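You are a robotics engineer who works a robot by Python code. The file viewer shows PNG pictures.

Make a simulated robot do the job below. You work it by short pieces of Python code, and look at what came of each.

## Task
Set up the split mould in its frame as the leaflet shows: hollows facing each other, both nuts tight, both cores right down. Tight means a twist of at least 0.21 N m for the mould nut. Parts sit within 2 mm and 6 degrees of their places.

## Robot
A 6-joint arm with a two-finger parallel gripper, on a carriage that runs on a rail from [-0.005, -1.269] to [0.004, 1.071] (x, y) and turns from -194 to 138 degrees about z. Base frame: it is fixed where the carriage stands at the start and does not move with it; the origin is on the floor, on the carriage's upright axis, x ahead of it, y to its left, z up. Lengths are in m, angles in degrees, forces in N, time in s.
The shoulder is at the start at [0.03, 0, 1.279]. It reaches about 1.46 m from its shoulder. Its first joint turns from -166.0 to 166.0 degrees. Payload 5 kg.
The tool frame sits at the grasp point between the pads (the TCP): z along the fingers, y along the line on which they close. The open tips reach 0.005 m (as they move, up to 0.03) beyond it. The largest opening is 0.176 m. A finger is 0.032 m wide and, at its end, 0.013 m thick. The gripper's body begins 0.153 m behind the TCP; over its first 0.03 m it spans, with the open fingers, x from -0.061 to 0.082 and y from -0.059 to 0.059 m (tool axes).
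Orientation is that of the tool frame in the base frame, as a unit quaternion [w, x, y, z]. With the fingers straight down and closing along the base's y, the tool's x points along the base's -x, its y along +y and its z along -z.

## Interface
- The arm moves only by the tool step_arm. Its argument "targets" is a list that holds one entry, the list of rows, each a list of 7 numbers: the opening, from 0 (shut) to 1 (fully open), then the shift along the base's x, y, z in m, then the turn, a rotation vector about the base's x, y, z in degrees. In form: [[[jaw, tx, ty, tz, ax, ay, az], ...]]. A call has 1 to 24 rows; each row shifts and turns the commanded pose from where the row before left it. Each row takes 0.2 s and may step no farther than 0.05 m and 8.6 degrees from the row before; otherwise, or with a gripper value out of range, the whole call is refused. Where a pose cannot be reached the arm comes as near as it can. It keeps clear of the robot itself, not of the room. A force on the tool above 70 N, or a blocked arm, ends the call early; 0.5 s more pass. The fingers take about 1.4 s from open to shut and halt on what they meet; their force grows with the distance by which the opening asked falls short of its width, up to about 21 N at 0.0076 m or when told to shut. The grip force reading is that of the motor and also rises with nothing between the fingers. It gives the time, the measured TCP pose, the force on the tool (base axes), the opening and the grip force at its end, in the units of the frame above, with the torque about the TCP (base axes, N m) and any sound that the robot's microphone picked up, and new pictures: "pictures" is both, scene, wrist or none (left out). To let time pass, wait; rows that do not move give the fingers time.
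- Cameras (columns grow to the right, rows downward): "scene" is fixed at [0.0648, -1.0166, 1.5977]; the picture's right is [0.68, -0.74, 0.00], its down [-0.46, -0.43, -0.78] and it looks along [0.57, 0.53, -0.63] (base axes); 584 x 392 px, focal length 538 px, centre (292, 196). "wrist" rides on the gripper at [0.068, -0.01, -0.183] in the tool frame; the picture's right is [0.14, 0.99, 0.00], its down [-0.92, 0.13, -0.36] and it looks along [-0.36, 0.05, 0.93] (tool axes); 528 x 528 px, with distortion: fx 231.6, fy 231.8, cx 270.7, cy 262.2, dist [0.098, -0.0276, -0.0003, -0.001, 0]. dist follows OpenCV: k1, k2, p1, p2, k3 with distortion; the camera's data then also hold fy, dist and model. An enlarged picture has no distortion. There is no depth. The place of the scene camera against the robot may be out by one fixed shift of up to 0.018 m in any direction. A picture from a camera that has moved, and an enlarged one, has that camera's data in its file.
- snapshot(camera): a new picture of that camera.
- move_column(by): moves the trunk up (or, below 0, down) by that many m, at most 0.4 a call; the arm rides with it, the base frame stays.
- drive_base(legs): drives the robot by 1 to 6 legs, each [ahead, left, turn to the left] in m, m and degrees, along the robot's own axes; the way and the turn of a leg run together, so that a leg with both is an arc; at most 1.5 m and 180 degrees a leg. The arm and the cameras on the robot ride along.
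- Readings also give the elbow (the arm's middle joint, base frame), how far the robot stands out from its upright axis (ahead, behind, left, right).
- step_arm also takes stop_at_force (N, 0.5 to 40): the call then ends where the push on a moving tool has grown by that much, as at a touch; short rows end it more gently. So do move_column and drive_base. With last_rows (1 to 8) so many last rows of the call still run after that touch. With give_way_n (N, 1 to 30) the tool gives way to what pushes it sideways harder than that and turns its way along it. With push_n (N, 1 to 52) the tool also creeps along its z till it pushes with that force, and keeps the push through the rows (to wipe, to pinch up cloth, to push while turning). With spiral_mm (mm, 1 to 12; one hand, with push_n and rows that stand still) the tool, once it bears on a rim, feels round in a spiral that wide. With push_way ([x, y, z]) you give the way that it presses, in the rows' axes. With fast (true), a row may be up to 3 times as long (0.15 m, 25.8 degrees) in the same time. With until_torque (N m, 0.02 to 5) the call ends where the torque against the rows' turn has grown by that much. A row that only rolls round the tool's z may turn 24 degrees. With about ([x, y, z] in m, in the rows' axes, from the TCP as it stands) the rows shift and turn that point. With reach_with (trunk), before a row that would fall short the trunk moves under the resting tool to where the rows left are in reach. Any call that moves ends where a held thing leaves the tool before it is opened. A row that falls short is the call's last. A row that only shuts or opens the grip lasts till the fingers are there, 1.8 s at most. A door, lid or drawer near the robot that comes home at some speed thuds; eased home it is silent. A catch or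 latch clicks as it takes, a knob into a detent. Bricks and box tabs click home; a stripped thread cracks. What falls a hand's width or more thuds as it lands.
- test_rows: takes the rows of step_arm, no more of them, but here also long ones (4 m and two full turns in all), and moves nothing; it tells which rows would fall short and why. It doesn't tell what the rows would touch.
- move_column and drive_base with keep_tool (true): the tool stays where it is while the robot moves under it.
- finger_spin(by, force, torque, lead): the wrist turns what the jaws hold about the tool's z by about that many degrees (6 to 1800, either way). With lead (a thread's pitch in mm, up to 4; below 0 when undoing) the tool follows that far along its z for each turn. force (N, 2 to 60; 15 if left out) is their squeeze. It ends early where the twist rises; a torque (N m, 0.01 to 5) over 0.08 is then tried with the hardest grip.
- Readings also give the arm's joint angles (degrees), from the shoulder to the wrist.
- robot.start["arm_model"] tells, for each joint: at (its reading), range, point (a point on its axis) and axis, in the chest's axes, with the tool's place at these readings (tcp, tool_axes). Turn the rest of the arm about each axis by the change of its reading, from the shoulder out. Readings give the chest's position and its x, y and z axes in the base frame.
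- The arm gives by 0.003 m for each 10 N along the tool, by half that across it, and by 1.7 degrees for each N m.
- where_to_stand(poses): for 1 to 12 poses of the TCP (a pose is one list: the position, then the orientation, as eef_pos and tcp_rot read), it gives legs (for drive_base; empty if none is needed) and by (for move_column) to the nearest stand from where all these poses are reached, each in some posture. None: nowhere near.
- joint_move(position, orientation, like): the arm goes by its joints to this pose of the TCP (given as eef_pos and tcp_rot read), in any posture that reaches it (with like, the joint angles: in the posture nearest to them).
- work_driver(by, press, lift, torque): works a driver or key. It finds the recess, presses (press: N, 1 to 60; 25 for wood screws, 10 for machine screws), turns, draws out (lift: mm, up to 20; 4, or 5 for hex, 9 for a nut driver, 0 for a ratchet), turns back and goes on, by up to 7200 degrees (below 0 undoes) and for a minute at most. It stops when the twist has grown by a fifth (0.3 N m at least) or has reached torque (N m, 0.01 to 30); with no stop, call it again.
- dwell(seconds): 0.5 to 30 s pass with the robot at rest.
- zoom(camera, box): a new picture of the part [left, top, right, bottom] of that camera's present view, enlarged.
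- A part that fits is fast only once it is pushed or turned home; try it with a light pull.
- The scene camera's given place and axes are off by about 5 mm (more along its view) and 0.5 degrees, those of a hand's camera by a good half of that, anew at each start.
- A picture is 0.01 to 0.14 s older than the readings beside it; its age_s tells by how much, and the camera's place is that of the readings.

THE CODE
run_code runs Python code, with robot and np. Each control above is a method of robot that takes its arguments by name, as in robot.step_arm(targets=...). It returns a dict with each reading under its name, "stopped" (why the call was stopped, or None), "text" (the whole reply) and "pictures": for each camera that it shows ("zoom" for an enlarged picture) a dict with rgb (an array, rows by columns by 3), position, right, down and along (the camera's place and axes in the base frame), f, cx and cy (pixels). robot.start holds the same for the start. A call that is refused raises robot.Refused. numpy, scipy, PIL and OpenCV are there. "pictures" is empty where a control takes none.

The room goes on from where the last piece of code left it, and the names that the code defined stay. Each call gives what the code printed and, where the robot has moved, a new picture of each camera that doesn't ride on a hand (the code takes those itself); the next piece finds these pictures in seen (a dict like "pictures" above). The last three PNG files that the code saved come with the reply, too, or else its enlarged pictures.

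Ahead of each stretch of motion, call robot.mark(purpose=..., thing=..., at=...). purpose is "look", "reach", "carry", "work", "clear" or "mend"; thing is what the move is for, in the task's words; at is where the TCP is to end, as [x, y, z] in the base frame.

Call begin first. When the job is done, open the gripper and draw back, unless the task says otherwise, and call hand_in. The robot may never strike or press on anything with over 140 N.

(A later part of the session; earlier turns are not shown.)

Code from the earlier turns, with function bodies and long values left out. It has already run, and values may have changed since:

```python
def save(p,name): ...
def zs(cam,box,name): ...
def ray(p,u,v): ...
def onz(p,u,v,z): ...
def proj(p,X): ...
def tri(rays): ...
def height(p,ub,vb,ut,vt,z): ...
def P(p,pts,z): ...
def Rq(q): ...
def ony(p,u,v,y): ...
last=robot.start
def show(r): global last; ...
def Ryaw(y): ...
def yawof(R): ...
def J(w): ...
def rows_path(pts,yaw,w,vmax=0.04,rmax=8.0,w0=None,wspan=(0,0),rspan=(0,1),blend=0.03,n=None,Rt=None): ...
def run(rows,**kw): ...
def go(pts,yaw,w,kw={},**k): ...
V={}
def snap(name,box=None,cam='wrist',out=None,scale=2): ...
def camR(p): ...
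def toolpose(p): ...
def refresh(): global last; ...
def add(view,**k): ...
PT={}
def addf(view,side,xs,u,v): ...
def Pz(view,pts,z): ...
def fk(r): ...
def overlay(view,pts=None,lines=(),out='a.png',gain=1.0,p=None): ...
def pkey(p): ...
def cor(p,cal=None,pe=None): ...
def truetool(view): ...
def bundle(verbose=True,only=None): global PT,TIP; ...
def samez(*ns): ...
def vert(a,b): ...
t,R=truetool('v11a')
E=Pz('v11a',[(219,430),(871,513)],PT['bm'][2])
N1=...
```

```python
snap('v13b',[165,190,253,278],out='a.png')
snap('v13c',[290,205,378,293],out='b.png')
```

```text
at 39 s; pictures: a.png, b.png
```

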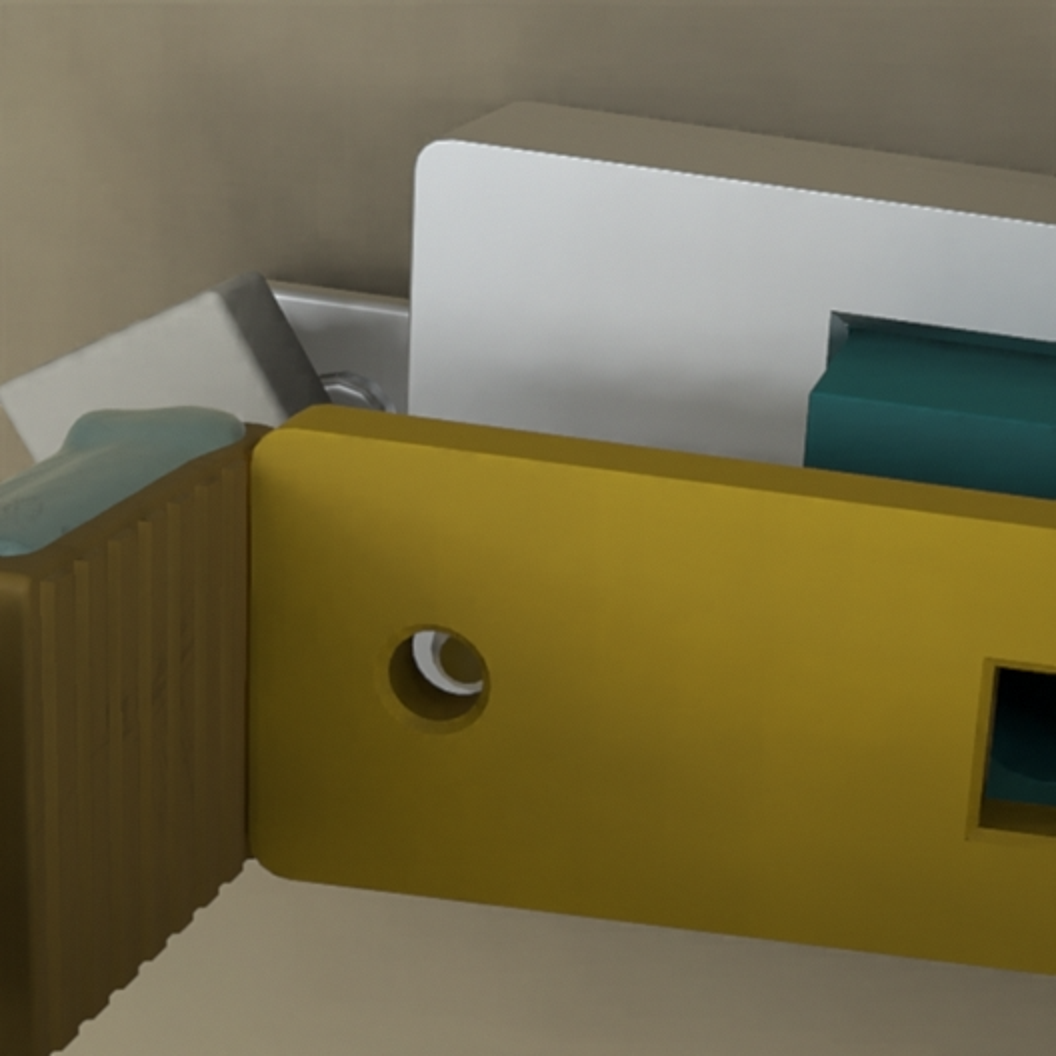

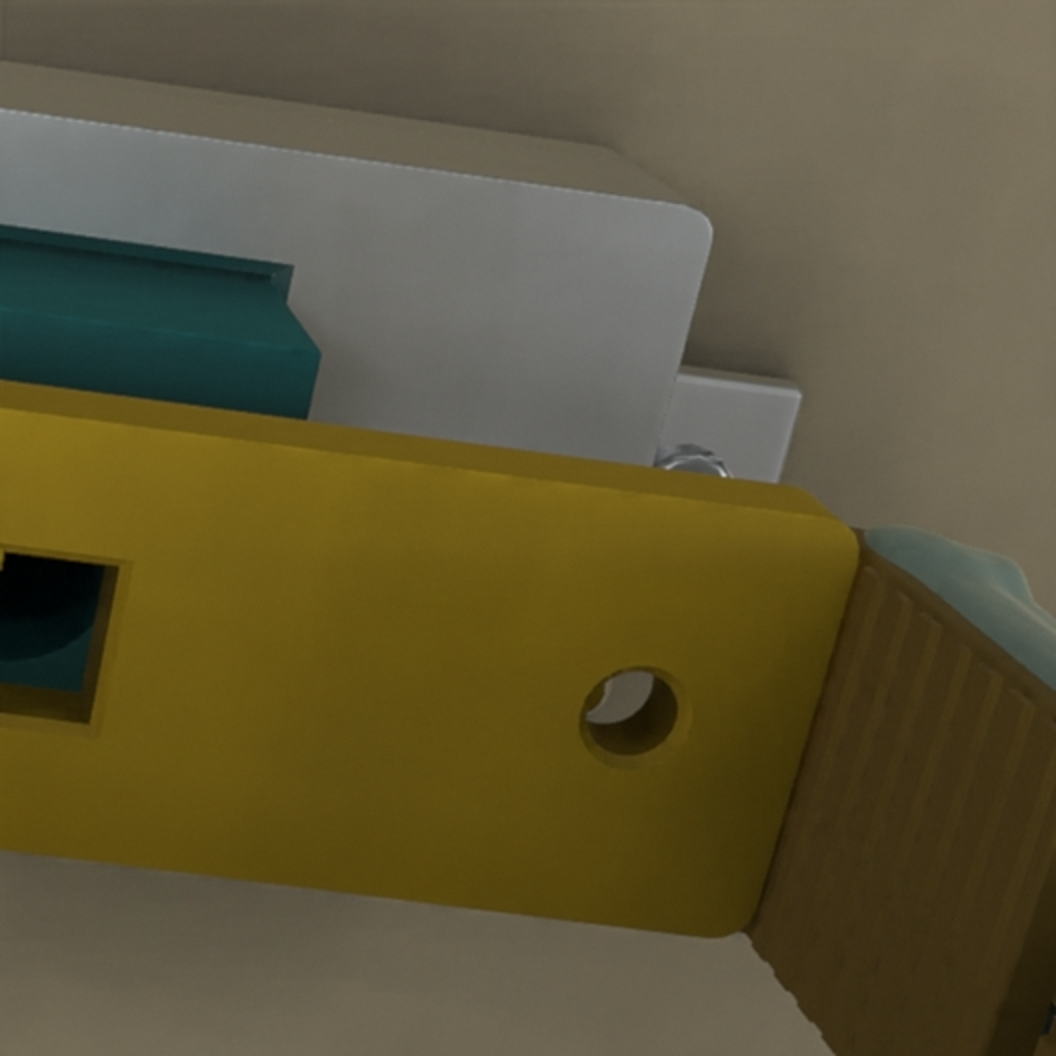

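```python
add('v13b',p_mm=(832,310),M_mm=(809,394),H4m=(434,679),c1a=(216,291))
add('v13c',p_mp=(294,265),M_mp=(321,353),H4p=(636,717))
add('v13s',H4p=(282,122),H4m=(780,399))
bundle(only=['H4','s']); print(truetool('v13a')[0])
print(proj(cor(V['v13b']),PT['sm'])*2,proj(cor(V['v13c']),PT['sp'])*2)
```

```text
{'wrist': array([-0.0016, -0.0007, -0.0014, -0.0012, -0.0008, -0.0004]), 'scene': array([-0.0022,  0.0102,  0.0059,  0.0002, -0.0035,  0.0003])}
tips {0.044: np.float64(0.02803602265999403), 0.1: np.float64(0.0241399656073778), 0.166: np.float64(0.007462318954210102), 0.176: np.float64(0.0030982078627778435)}
rms 0.5067809310262051
pose err [ 0.0896 -0.6524  1.3542] [ 0.0002  0.0003  0.0001  0.0004 -0.0006  0.001 ]
pose err [ 0.6601 -0.5349  1.0757] [-0.0001 -0.0005  0.      0.0001  0.0002  0.    ]
pose err [ 0.6845 -0.5321  1.0696] [-0.0006 -0.0003 -0.0001 -0.0002 -0.0002 -0.0001]
pose err [ 0.695  -0.3856  1.1582] [-0.0005  0.0008  0.0006 -0.0016  0.001  -0.0001]
pose err [ 0.7469 -0.5556  1.0256] [ 0.0005  0.     -0.0005  0.0001 -0.0003 -0.0006]
pose err [ 0.7482 -0.4541  1.047 ] [-0.0001 -0.0005  0.0003 -0.     -0.0005 -0.0009]
pose err [ 0.7516 -0.4552  1.0764] [ 0.0016  0.0004 -0.0001 -0.0004 -0.0006 -0.    ]
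pose err [ 0.7769 -0.3547  1.0732] [ 0.001  -0.0006  0.0005  0.0006  0.0001  0.0018]
pose err [ 0.8542 -0.2072  1.0815] [-0.0003  0.0002 -0.0006  0.0003 -0.     -0.0013]
pose err [ 0.8554 -0.212   1.0397] [-0.0012  0.0001 -0.0002  0.0001  0.0001 -0.0003]
H4m [ 0.7513 -0.5837  0.879 ]
H4p [ 0.7513 -0.46    0.8794]
sm [ 0.7531 -0.5843  0.8679]
sp [ 0.7536 -0.4604  0.8679]
[ 0.7524 -0.5219  0.8861]
[[466.1427 656.6678]] [[581.1022 688.347 ]]
at 39 s; pictures: none, as the robot has not moved
```

```python
rows=[[0,0.0012,-0.0002,-0.0005,0,0,-0.12],[0,0.0008,-0.0001,-0.001,0,0,-0.11]]+[[0,0,0,-0.002,0,0,0]]*3+[[0,0,0,-0.003,0,0,0]]*3+[[0,0,0,-0.0015,0,0,0]]*4
r=run(rows,stop_at_force=6)
refresh()
snap('v14a',[145,135,395,385],out='a.png')
snap('v14s',[300,180,400,255],cam='scene',out='b.png')
```

```text
t 42.5 pos [ 0.7538 -0.5227  0.8697] yaw -0.11 z-axis [ 0.002  0.002 -1.   ] F [0.7, 1.3, -0.4] T [-0.14, -0.05, 0.06] w 0.1498 ff 20.5 stopped stopped in row 12: the force on the tool changed by as much as was asked; the commanded pose now lies on the row's line, as far along as the tool got
   ["joints allow a turn about the tool's z of: [190.0, -150.0]", "stopped in row 12: the force on the tool changed by as much as was asked; the commanded pose now lies on the row's line, as far along as the tool got"]
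rest pos [ 0.7544 -0.5221  0.8683] yaw -0.11 z [ 0.0022  0.0013 -1.    ]
at 42 s; pictures: scene, a.png, b.png
```

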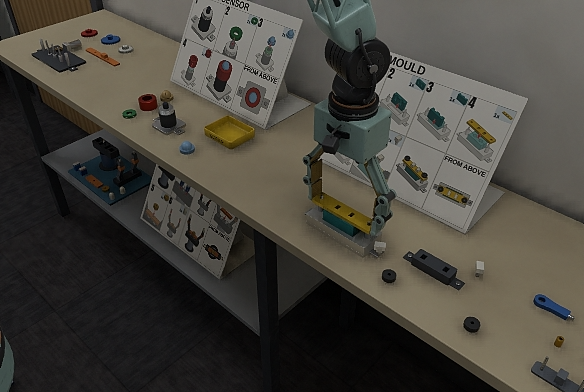

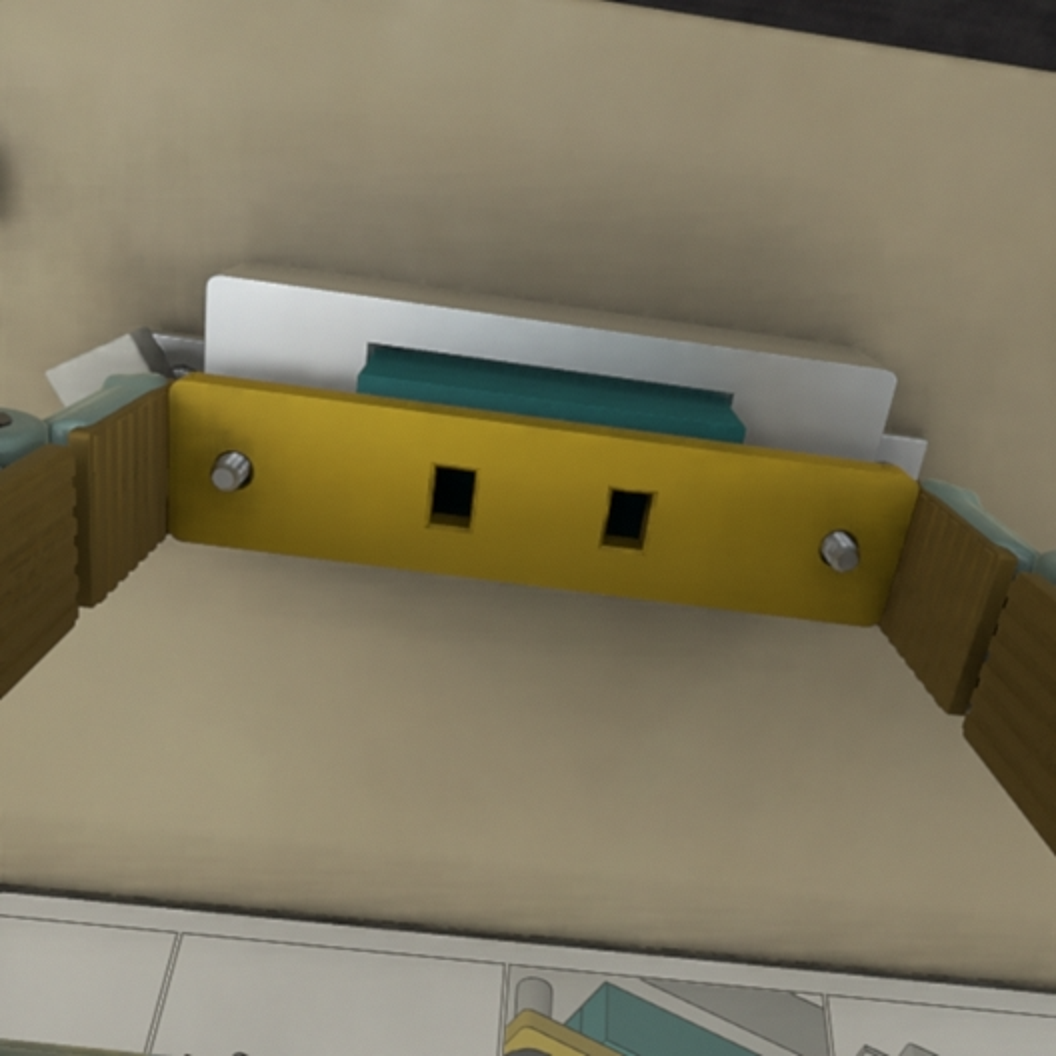

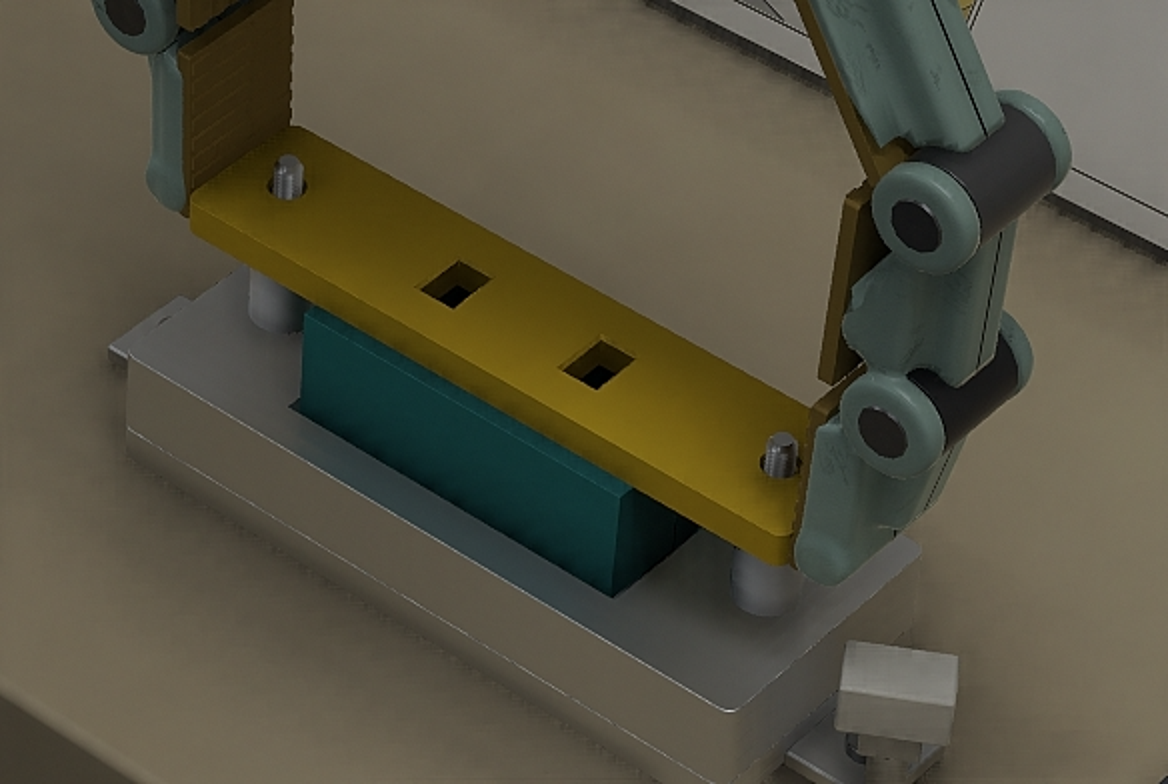

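```python
def poly12(Q):
    c=Q.mean(0); d=(Q-c)[:,0]+1j*(Q-c)[:,1]; return c,np.abs(d).mean(),np.degrees(np.angle(np.mean((d/abs(d))**12))/12)
c,rad,a=poly12(N1); print(c,rad,a,PT['n1'])
yN=(a+15)%30+0
if yN<8: yN+=30
print(yN)
robot.mark(purpose='clear',thing='yellow bar',at=[0.754,-0.523,0.915])
run([[J(0.160),0,0,0,0,0,0]])
robot.mark(purpose='reach',thing='first mould nut',at=[c[0],c[1],0.833])
r=go([[0.754,-0.523,0.92],[c[0],c[1],0.92],[c[0],c[1],0.872]],yN,0.046,w0=0.160,wspan=(0.1,1),rspan=(0.2,0.9),vmax=0.03,blend=0.03)
refresh()
snap('v15a',[200,185,360,345],out='a.png')
```

```text
[ 0.7085 -0.6714  0.8147] 0.014045074398517718 -4.698957306753999 [ 0.7086 -0.671   0.815 ]
10.301042693246
t 43.0 pos [ 0.7539 -0.5229  0.8697] yaw -0.11 z-axis [ 0.002  0.002 -1.   ] F [0.5, -0.3, 0.4] T [-0.03, 0.02, -0.02] w 0.1594 ff 0.1 stopped None
   ['mean force: [-0.03, 0.35, -0.11]', "joints allow a turn about the tool's z of: [190.0, -150.0]"]
t 45.5 pos [ 0.7075 -0.6707  0.8705] yaw 9.98 z-axis [ 0.002   0.0002 -1.    ] F [0.2, 0.2, 0.5] T [0.0, 0.0, 0.0] w 0.0458 ff 0.1 stopped None
   ["joints allow a turn about the tool's z of: [210.0, -130.0]"]
rest pos [ 0.7086 -0.6715  0.8696] yaw 9.96 z [ 0.0031 -0.0005 -1.    ]
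at 45 s; pictures: scene, a.png
```

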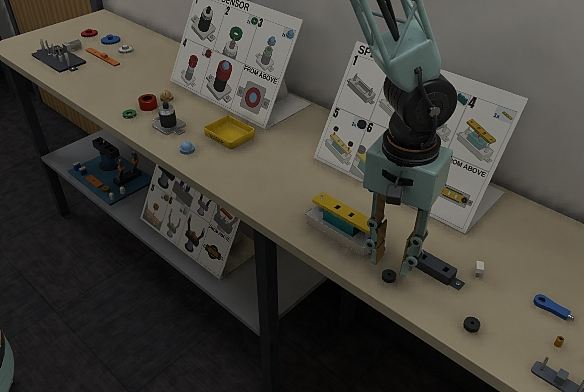

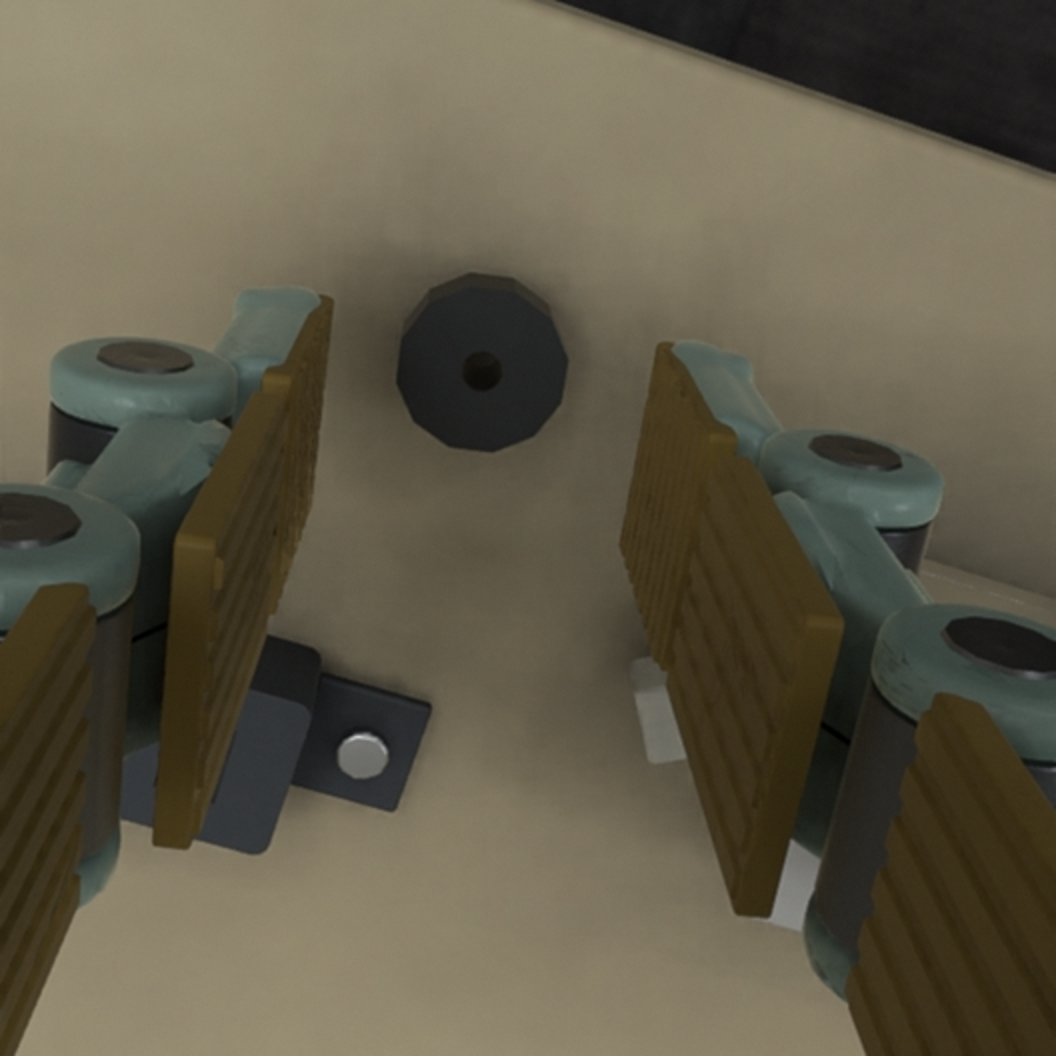

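```python
add('v1c',hs=(484,772));add('v4a',hs=(531,1018));add('v15a',hs=(362,755),n1=(482,371),c1c=(649,764));add('v11s',hs=(999,741))
bundle(only=['n','hs']); t,R=truetool('v15a'); print(t,PT['n1']-t)
snap('v15b',[50,170,160,280],out='a.png')
snap('v15c',[110,260,220,370],out='b.png')
snap('v15s',[360,255,420,295],cam='scene',out='c.png')
```

```text
{'wrist': array([-0.0017, -0.0007, -0.0014, -0.0013, -0.0006, -0.0003]), 'scene': array([-0.0023,  0.0104,  0.0054,  0.0002, -0.0034,  0.0004])}
tips {0.044: np.float64(0.028015362816904282), 0.1: np.float64(0.024124313790906408), 0.166: np.float64(0.007454284498365568), 0.176: np.float64(0.0030899227546262705)}
rms 0.5046036804412896
pose err [ 0.0896 -0.6524  1.3542] [ 0.0001  0.0003  0.0001  0.0003 -0.0005  0.0008]
pose err [ 0.6427 -0.6929  1.0529] [ 0.0002  0.0004  0.0001  0.     -0.      0.0006]
pose err [ 0.6601 -0.5349  1.0757] [-0.0002 -0.0006 -0.      0.0001  0.0003 -0.    ]
pose err [ 0.6845 -0.5321  1.0696] [-0.0007 -0.0004 -0.0002 -0.0002 -0.0002 -0.0001]
pose err [ 0.695  -0.3856  1.1582] [-0.0006  0.0007  0.0006 -0.0016  0.0011 -0.0002]
pose err [ 0.7469 -0.5556  1.0256] [ 0.0005 -0.0001 -0.0005  0.0002 -0.0003 -0.0008]
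pose err [ 0.7482 -0.4541  1.047 ] [-0.0001 -0.0005  0.0003 -0.     -0.0005 -0.0009]
pose err [ 0.7516 -0.4552  1.0764] [ 0.0015  0.0004 -0.     -0.0007 -0.0008 -0.    ]
pose err [ 0.7769 -0.3547  1.0732] [ 0.001  -0.0006  0.0005  0.0005  0.0001  0.0017]
pose err [ 0.8542 -0.2072  1.0815] [-0.0003  0.0003 -0.0006  0.0004 -0.     -0.0014]
pose err [ 0.8554 -0.212   1.0397] [-0.0011  0.0001 -0.0002  0.0002  0.0001 -0.0003]
hs [ 0.7877 -0.6681  0.8053]
n1 [ 0.7085 -0.6711  0.8149]
n2 [ 0.7122 -0.8448  0.8149]
[ 0.7088 -0.6711  0.8697] [-0.0003 -0.     -0.0548]
at 45 s; pictures: a.png, b.png, c.png
```

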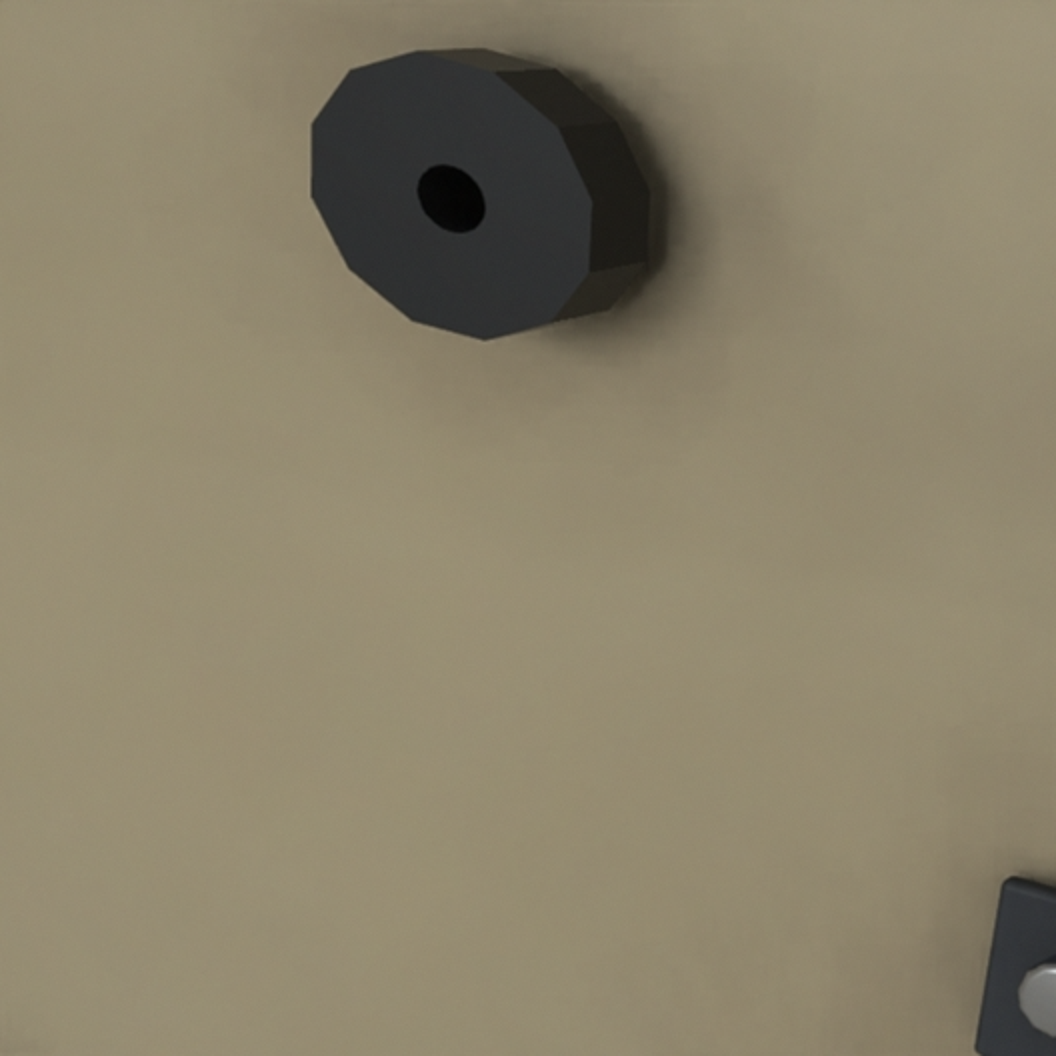

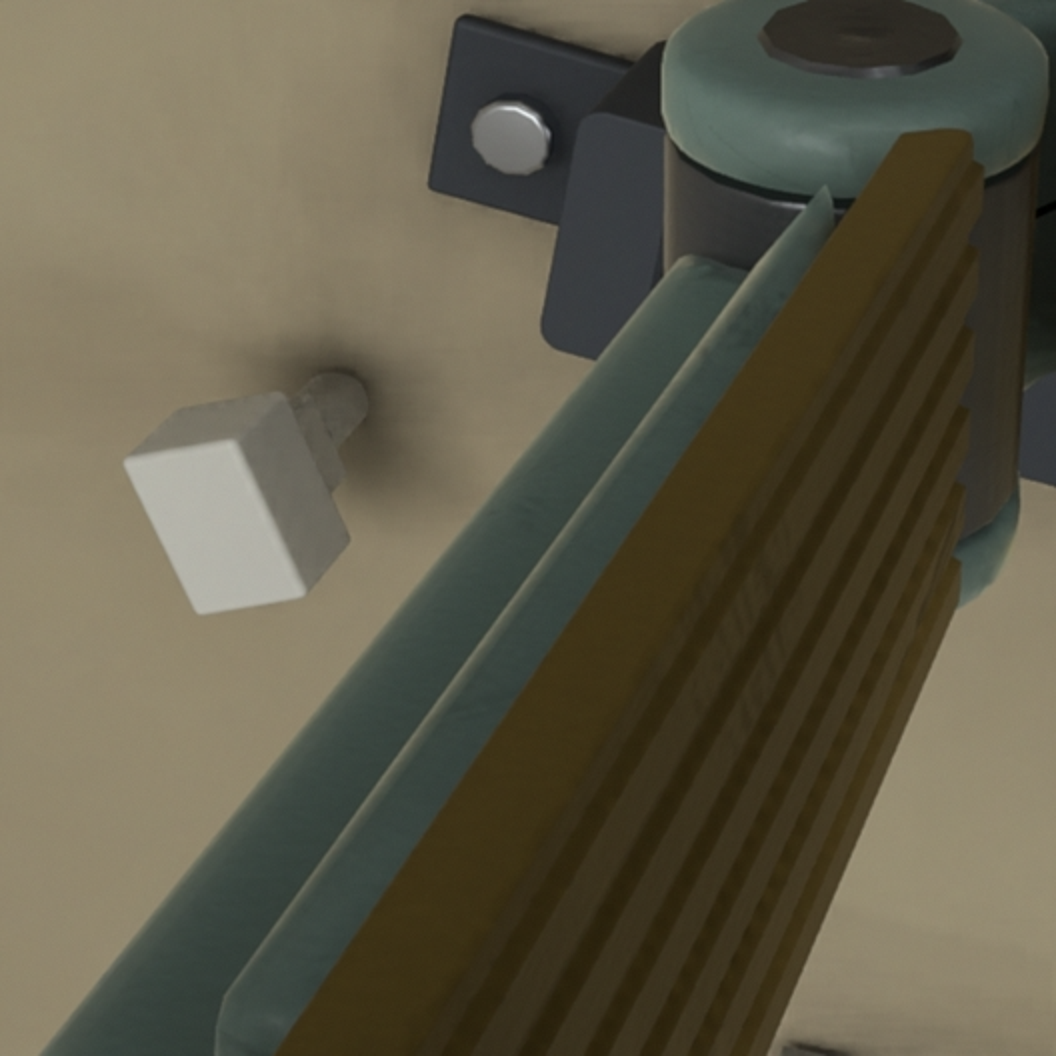

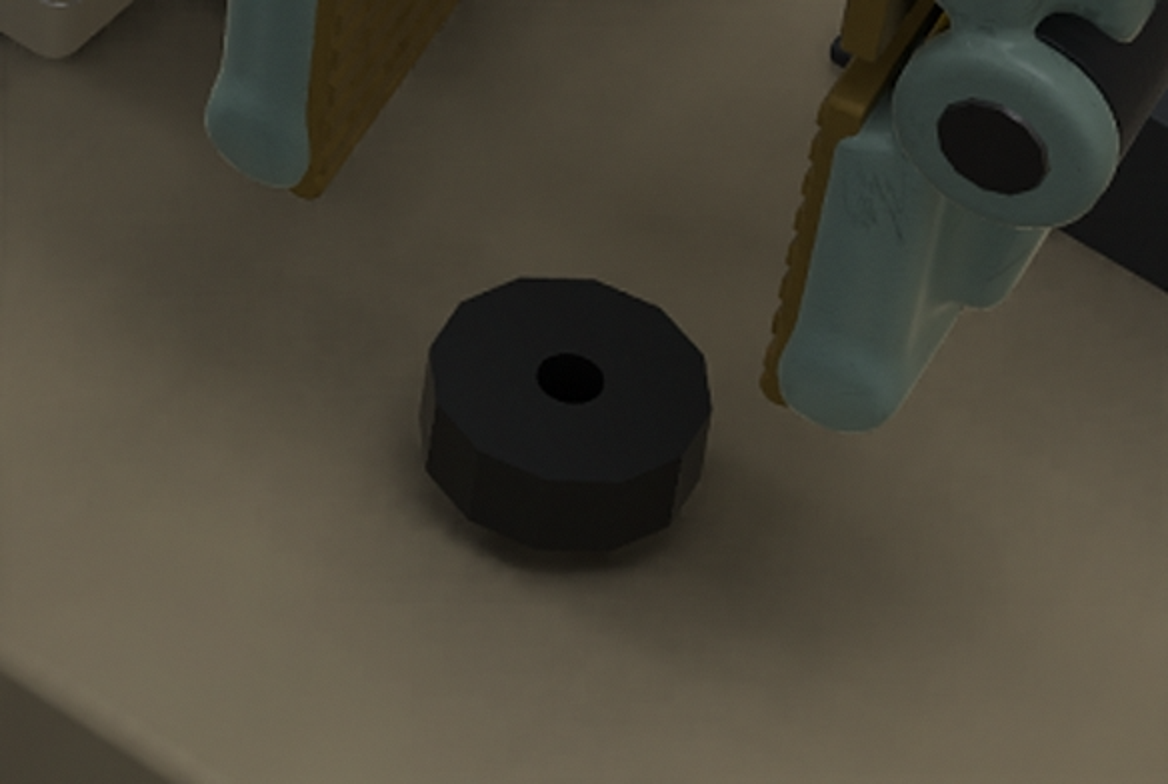

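```python
add('v15b',n2=(452,198)); add('v15c',c2a=(122,461),c2b=(236,439),c2c=(306,597),c2d=(198,616),hs2=(511,139))
add('S_n',c2a=(1084,139),c2b=(1014,128),c2c=(1014,53),c2d=(1081,63),hs2=(843,256))
N2uv=[(350,70),(419,51),(495,72),(559,128),(593,203),(590,274),(551,324),(484,341),(412,321),(348,267),(311,196),(311,124)]
r=go([last['eef_pos']+np.array([-0.0002,0,-0.0357])],10.1,0.038,vmax=0.02)
r=run([[0,0,0,0,0,0,0]])
refresh()
snap('v16a',[228,212,316,300],out='a.png')
snap('v16s',[360,255,420,295],cam='scene',out='b.png')
```

```text
t 46.4 pos [ 0.7104 -0.67    0.8353] yaw 9.98 z-axis [-0.0002  0.002  -1.    ] F [-0.7, 1.7, 0.6] T [0.0, -0.04, 0.01] w 0.0382 ff 0.0 stopped None
   ["joints allow a turn about the tool's z of: [210.0, -130.0]"]
t 47.1 pos [ 0.7104 -0.67    0.8355] yaw 9.98 z-axis [-0.0002  0.002  -1.    ] F [0.6, -0.2, -0.3] T [0.02, 0.05, 0.01] w 0.0277 ff 20.7 stopped None
   ['mean force: [-0.04, 0.18, -0.02]', "joints allow a turn about the tool's z of: [210.0, -130.0]"]
rest pos [ 0.7096 -0.6704  0.8358] yaw 10.02 z [ 0.0008  0.0016 -1.    ]
at 47 s; pictures: scene, a.png, b.png
```

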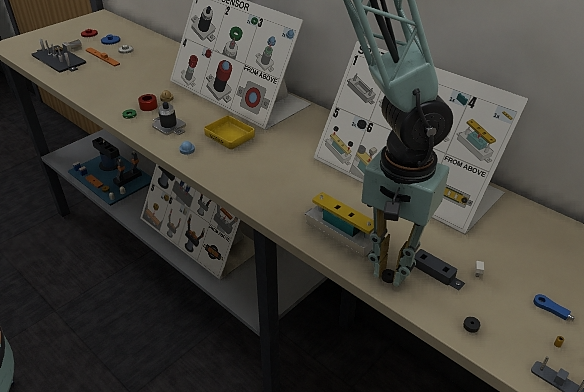

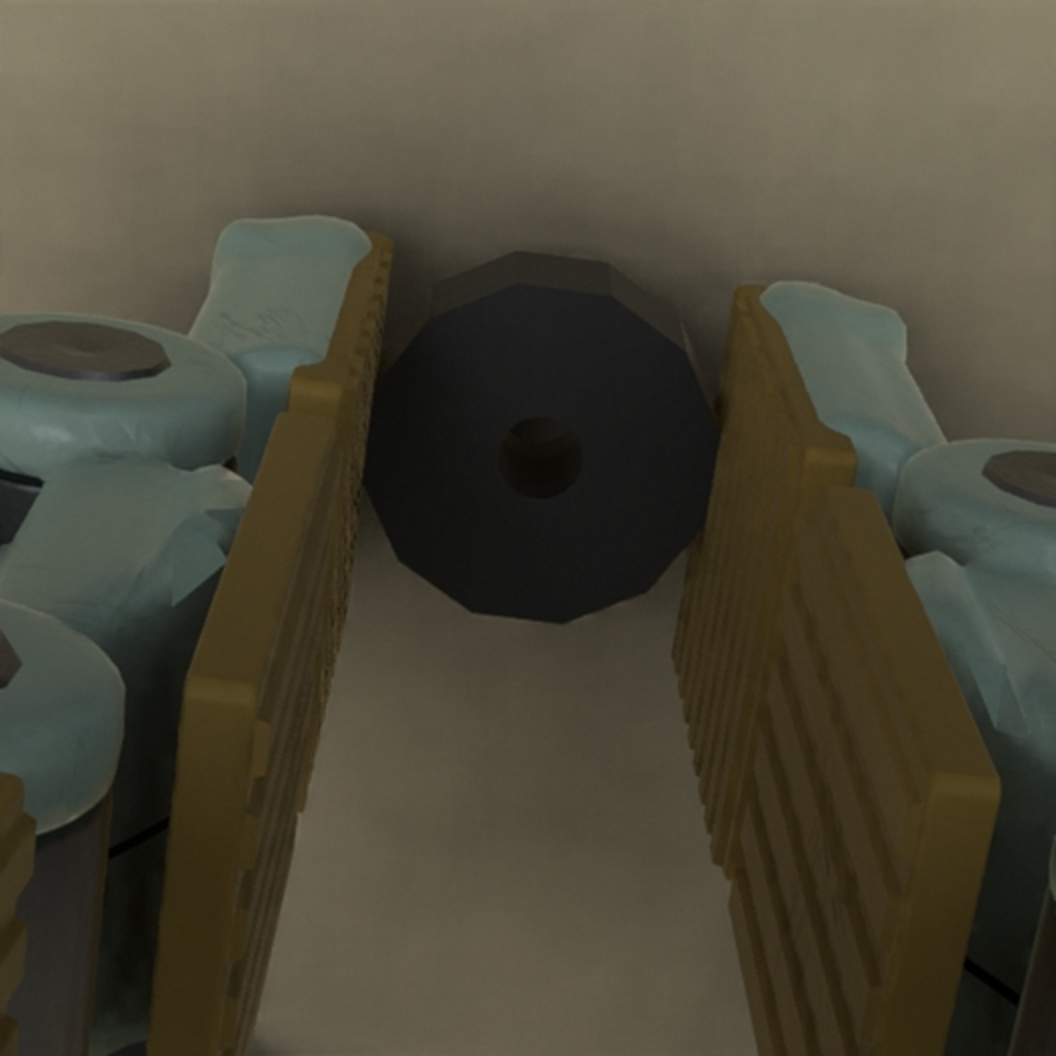

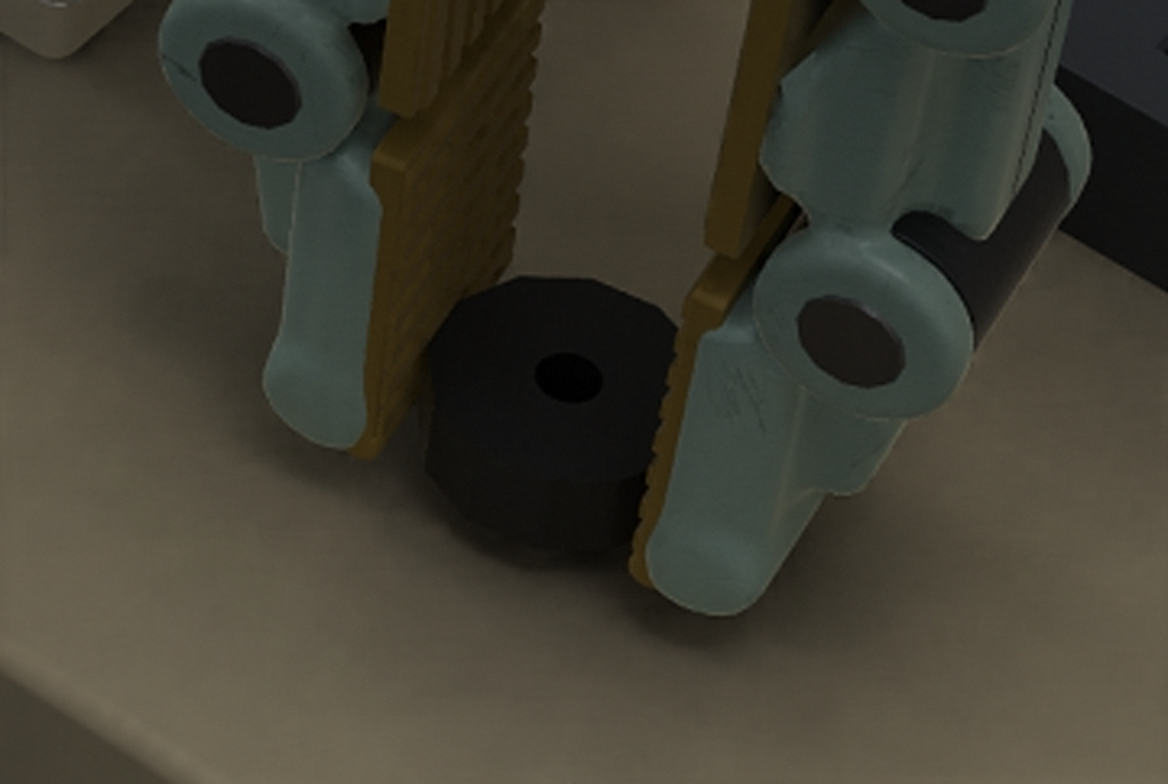

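```python
def intool(view,u,v,z):
    p=V[view]; t,R=toolpose(p); o,d=ray(cor(p,None,{}),u/2,v/2); o=R.T@(o-t); d=R.T@d; return o+d*(z-o[2])/d[2]
for z in (0.019,0.020,0.021):
    Q=np.array([intool('v16a',u,v,z) for u,v in [(521,283),(613,296),(563,624),(473,613),(432,316),(646,594),(685,351),(398,559)]])
    print(intool('v16a',541,458,z),poly12(Q))
nt=intool('v16a',541,458,0.020)
tg=PT['sp']-Ryaw(45).as_matrix()@np.r_[nt[:2],0]
robot.mark(purpose='carry',thing='first mould nut',at=[tg[0],tg[1],0.902])
r=go([[0.7095,-0.670,0.925],[tg[0],tg[1],0.925],[tg[0],tg[1],0.9085]],45,0,vmax=0.035,blend=0.03,rspan=(0.2,0.85))
refresh()
snap('v17a',[150,160,350,360],out='a.png')
snap('v17s',[300,175,375,225],cam='scene',out='b.png')
```

```text
[ 0.0024 -0.0001  0.019 ] (array([ 0.0025, -0.0001,  0.019 ]), np.float64(0.013872721927835691), np.float64(-14.870867329507533))
[ 0.0021 -0.0001  0.02  ] (array([ 0.0021, -0.0001,  0.02  ]), np.float64(0.013940889263572339), np.float64(-14.870867329507536))
[0.0018 0.     0.021 ] (array([0.0018, 0.    , 0.021 ]), np.float64(0.01400905659930899), np.float64(-14.870867329507526))
t 49.7 pos [ 0.7552 -0.4593  0.907 ] yaw 45.28 z-axis [-0.0045  0.0003 -1.    ] F [0.7, 0.0, -0.7] T [0.05, -0.01, -0.01] w 0.0277 ff 20.1 stopped None
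   ["joints allow a turn about the tool's z of: [230.0, -110.0]"]
rest pos [ 0.7544 -0.4601  0.9081] yaw 45.33 z [-0.0018 -0.0016 -1.    ]
at 50 s; pictures: scene, a.png, b.png
```

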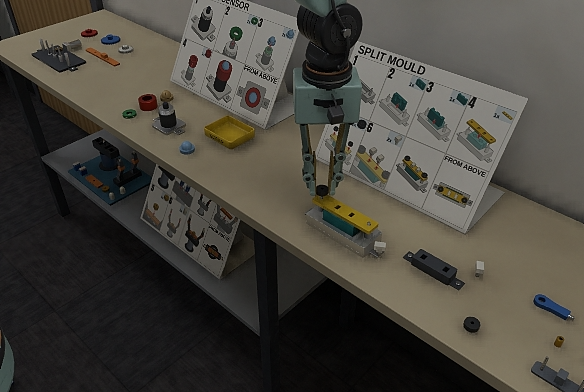

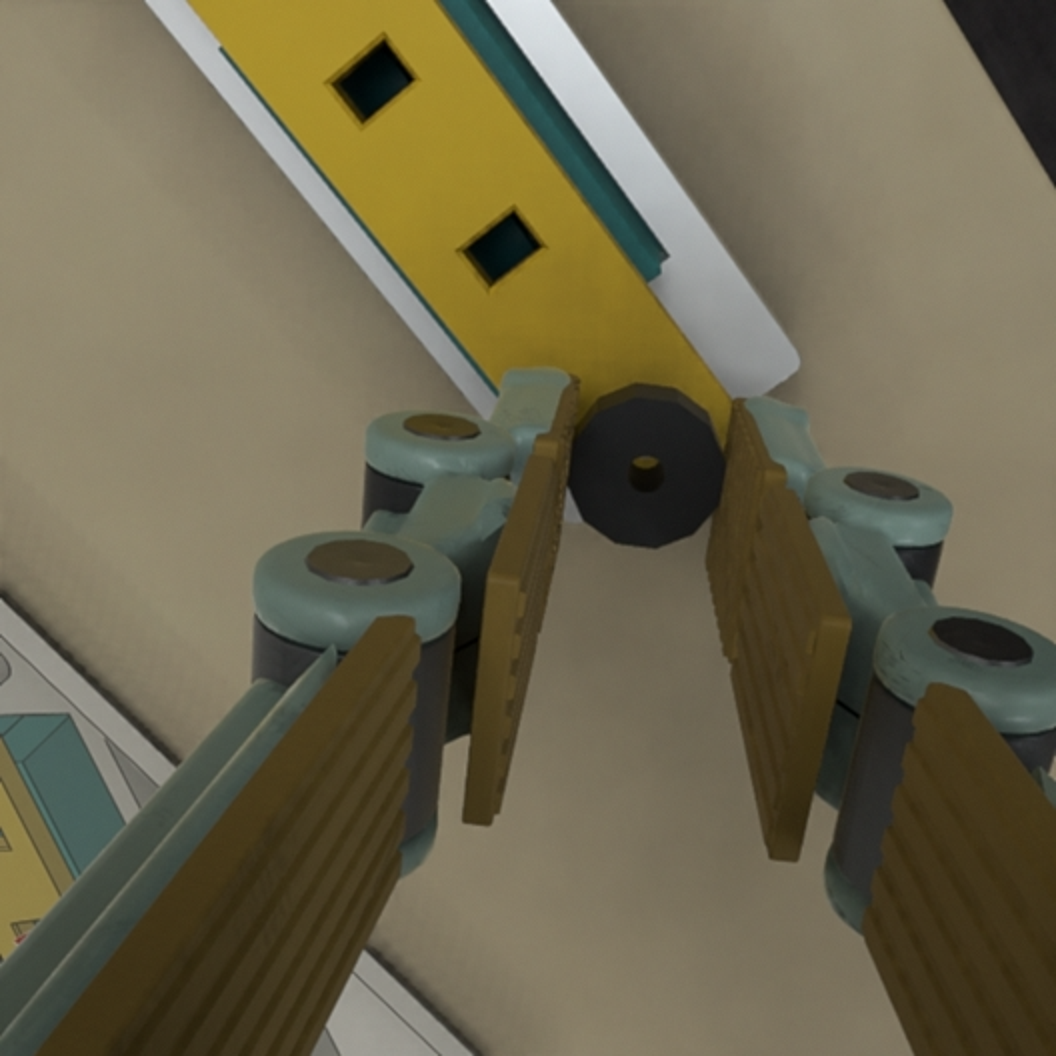

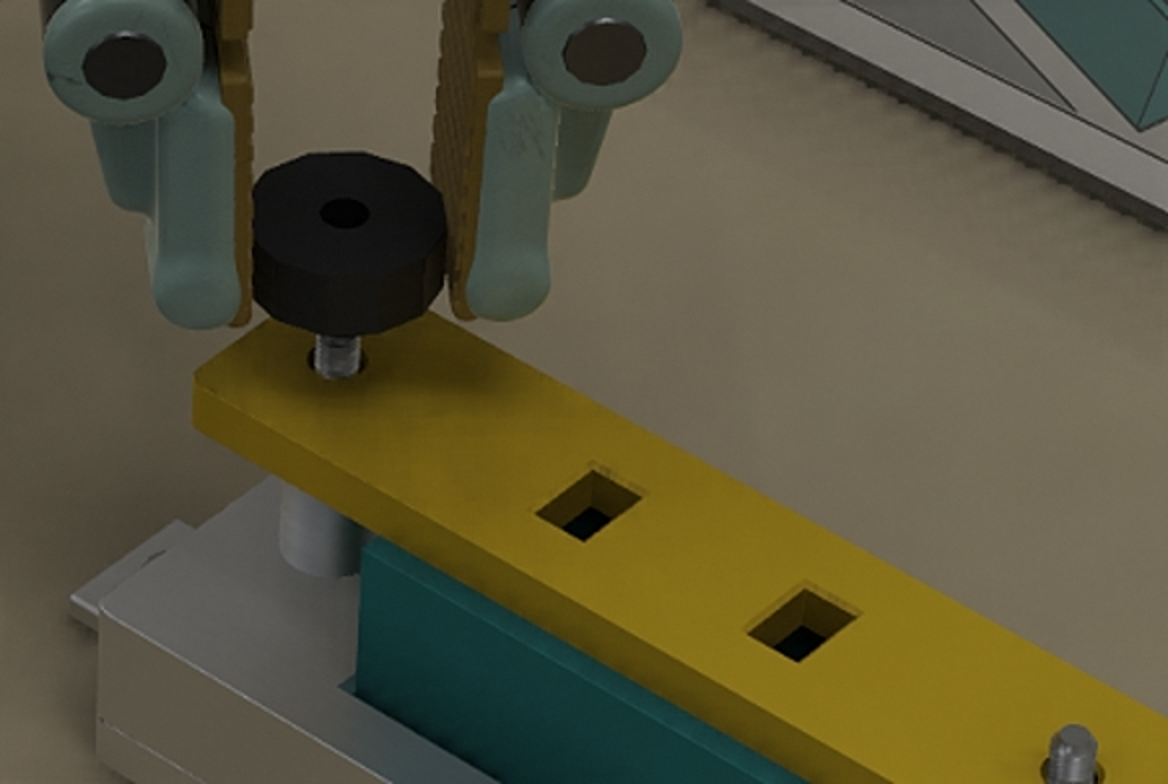

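```python
snap('v17b',[130,85,260,215],out='a.png')
snap('v17c',[215,180,315,280],out='b.png')
```

```text
at 50 s; pictures: a.png, b.png
```

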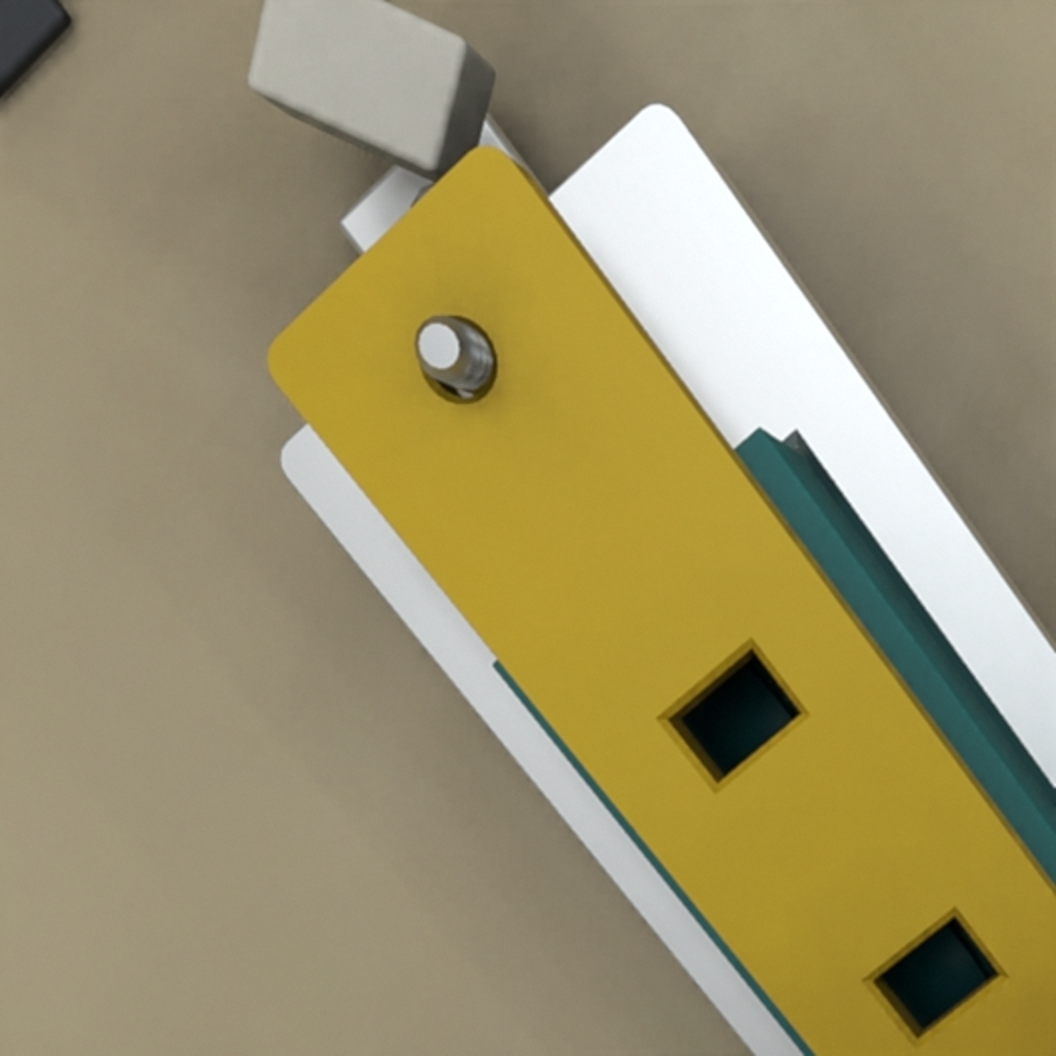

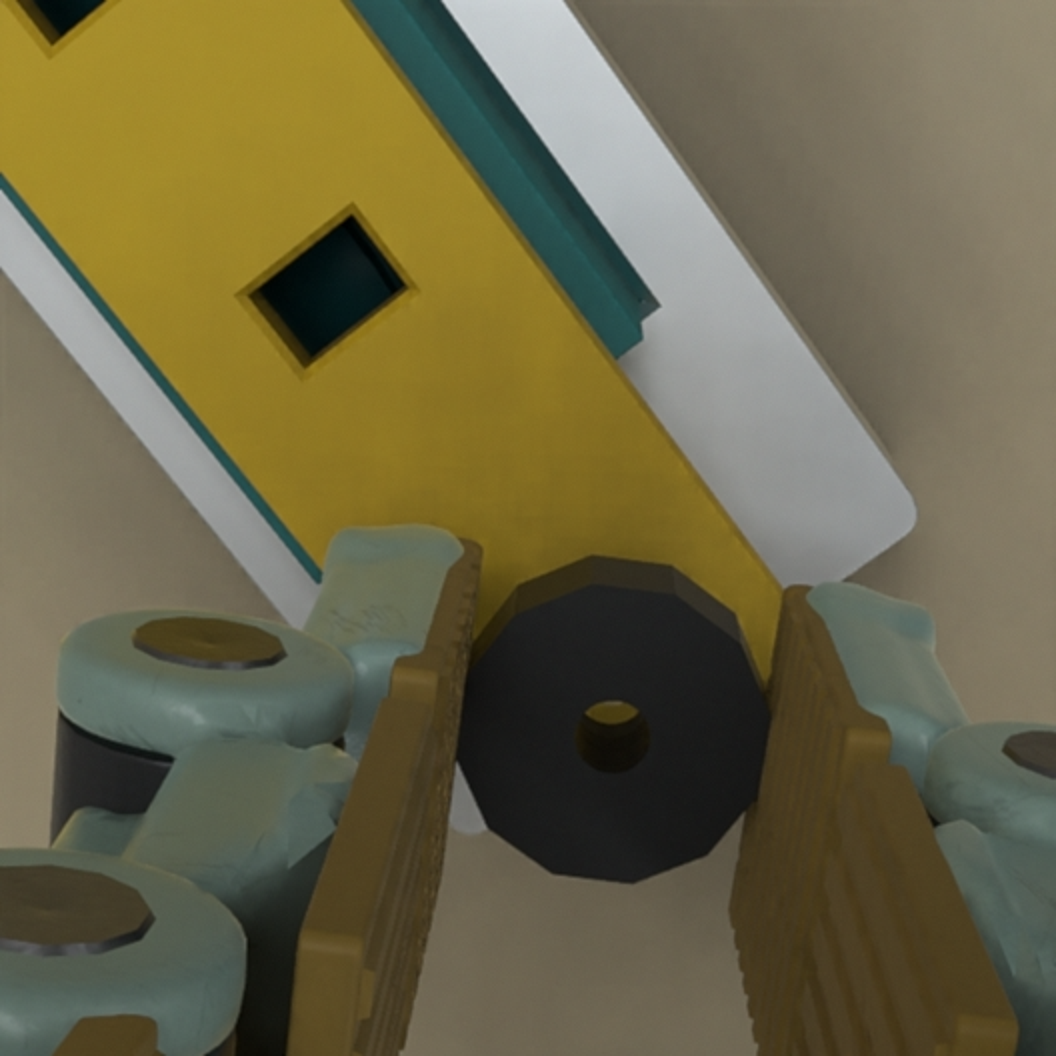

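```python
add('v17b',sm=(438,346),p_mm=(796,429),M_mm=(760,426),M_pm=(492,663),c1c=(246,86),c1b=(435,168),c1a=(466,39),G2mm=(752,638),G2mp=(810,713),G2pp=(718,794),G2pm=(656,718))
add('v17c',p_mp=(662,306),M_mp=(644,338),G1mm=(353,202),G1mp=(419,287),G1pp=(302,380),G1pm=(234,294),H5=(613,737))
add('v17s',H5=(344,213),G1mp=(532,513),G1pp=(596,462),G1pm=(648,496),G1mm=(584,545),G2mp=(743,631),G2pp=(806,579),G2pm=(862,614),G2mm=(799,665))
samez(*['G%d%s'%(i,s) for i in (1,2) for s in ('mm','mp','pp','pm')]); samez('c2a','c2b','c2c','c2d')
bundle(only=['H5','G','s','c2','n']); t,R=truetool('v17a'); print(t,R.T@(PT['H5']-t))
```

```text
{'wrist': array([-0.0017, -0.0007, -0.0014, -0.0012, -0.0005, -0.0003]), 'scene': array([-0.0028,  0.0105,  0.0051,  0.0003, -0.003 ,  0.0003])}
tips {0.044: np.float64(0.02796344139450707), 0.1: np.float64(0.024077658038455945), 0.166: np.float64(0.0074139997728499855), 0.176: np.float64(0.0030509949581604)}
rms 0.5253815583133167
pose err [ 0.0896 -0.6524  1.3542] [ 0.0001  0.0002  0.0001  0.0003 -0.0005  0.0007]
pose err [ 0.6427 -0.6929  1.0529] [ 0.0002  0.0002  0.0003 -0.0001  0.0005  0.0009]
pose err [ 0.6601 -0.5349  1.0757] [-0.0003 -0.0006  0.      0.0001  0.0002 -0.0001]
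pose err [ 0.6845 -0.5321  1.0696] [-0.0008 -0.0004 -0.0001 -0.0002 -0.0003 -0.0004]
pose err [ 0.695  -0.3856  1.1582] [-0.0006  0.0007  0.0007 -0.0016  0.0011 -0.0003]
pose err [ 0.7139 -0.5152  1.0918] [ 0.0003  0.0004 -0.0006  0.0001 -0.0004  0.0004]
pose err [ 0.7469 -0.5556  1.0256] [ 0.0004 -0.0001 -0.0005  0.0004 -0.0002 -0.0008]
pose err [ 0.7482 -0.4541  1.047 ] [-0.0001 -0.0006  0.0003 -0.0001 -0.0005 -0.001 ]
pose err [ 0.7516 -0.4552  1.0764] [ 0.0015  0.0004  0.     -0.0008 -0.0007 -0.    ]
pose err [ 0.7769 -0.3547  1.0732] [ 0.0009 -0.0006  0.0006  0.0005  0.0001  0.0016]
pose err [ 0.8542 -0.2072  1.0815] [-0.0003  0.0003 -0.0006  0.0003 -0.     -0.0015]
pose err [ 0.8554 -0.212   1.0397] [-0.0011  0.0001 -0.0002  0.0001  0.0001 -0.0003]
G1mm [ 0.7466 -0.5095  0.8607]
G1mp [ 0.7467 -0.5     0.8607]
G1pm [ 0.7606 -0.5096  0.8607]
G1pp [ 0.7607 -0.4998  0.8607]
G2mm [ 0.7466 -0.5454  0.8607]
G2mp [ 0.7467 -0.5358  0.8607]
G2pm [ 0.7605 -0.5455  0.8607]
G2pp [ 0.7606 -0.5354  0.8607]
H5 [ 0.7533 -0.4611  0.887 ]
c2a [ 0.8272 -0.8046  0.8302]
c2b [ 0.8202 -0.7925  0.8302]
c2c [ 0.8395 -0.7823  0.8302]
c2d [ 0.8462 -0.7941  0.8302]
n1 [ 0.7085 -0.6712  0.8149]
n2 [ 0.712  -0.8447  0.8149]
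sm [ 0.7531 -0.5845  0.8679]
sp [ 0.7535 -0.4605  0.8679]
[ 0.7547 -0.4597  0.9075] [0.0019 0.     0.0205]
at 50 s; pictures: none, as the robot has not moved
```

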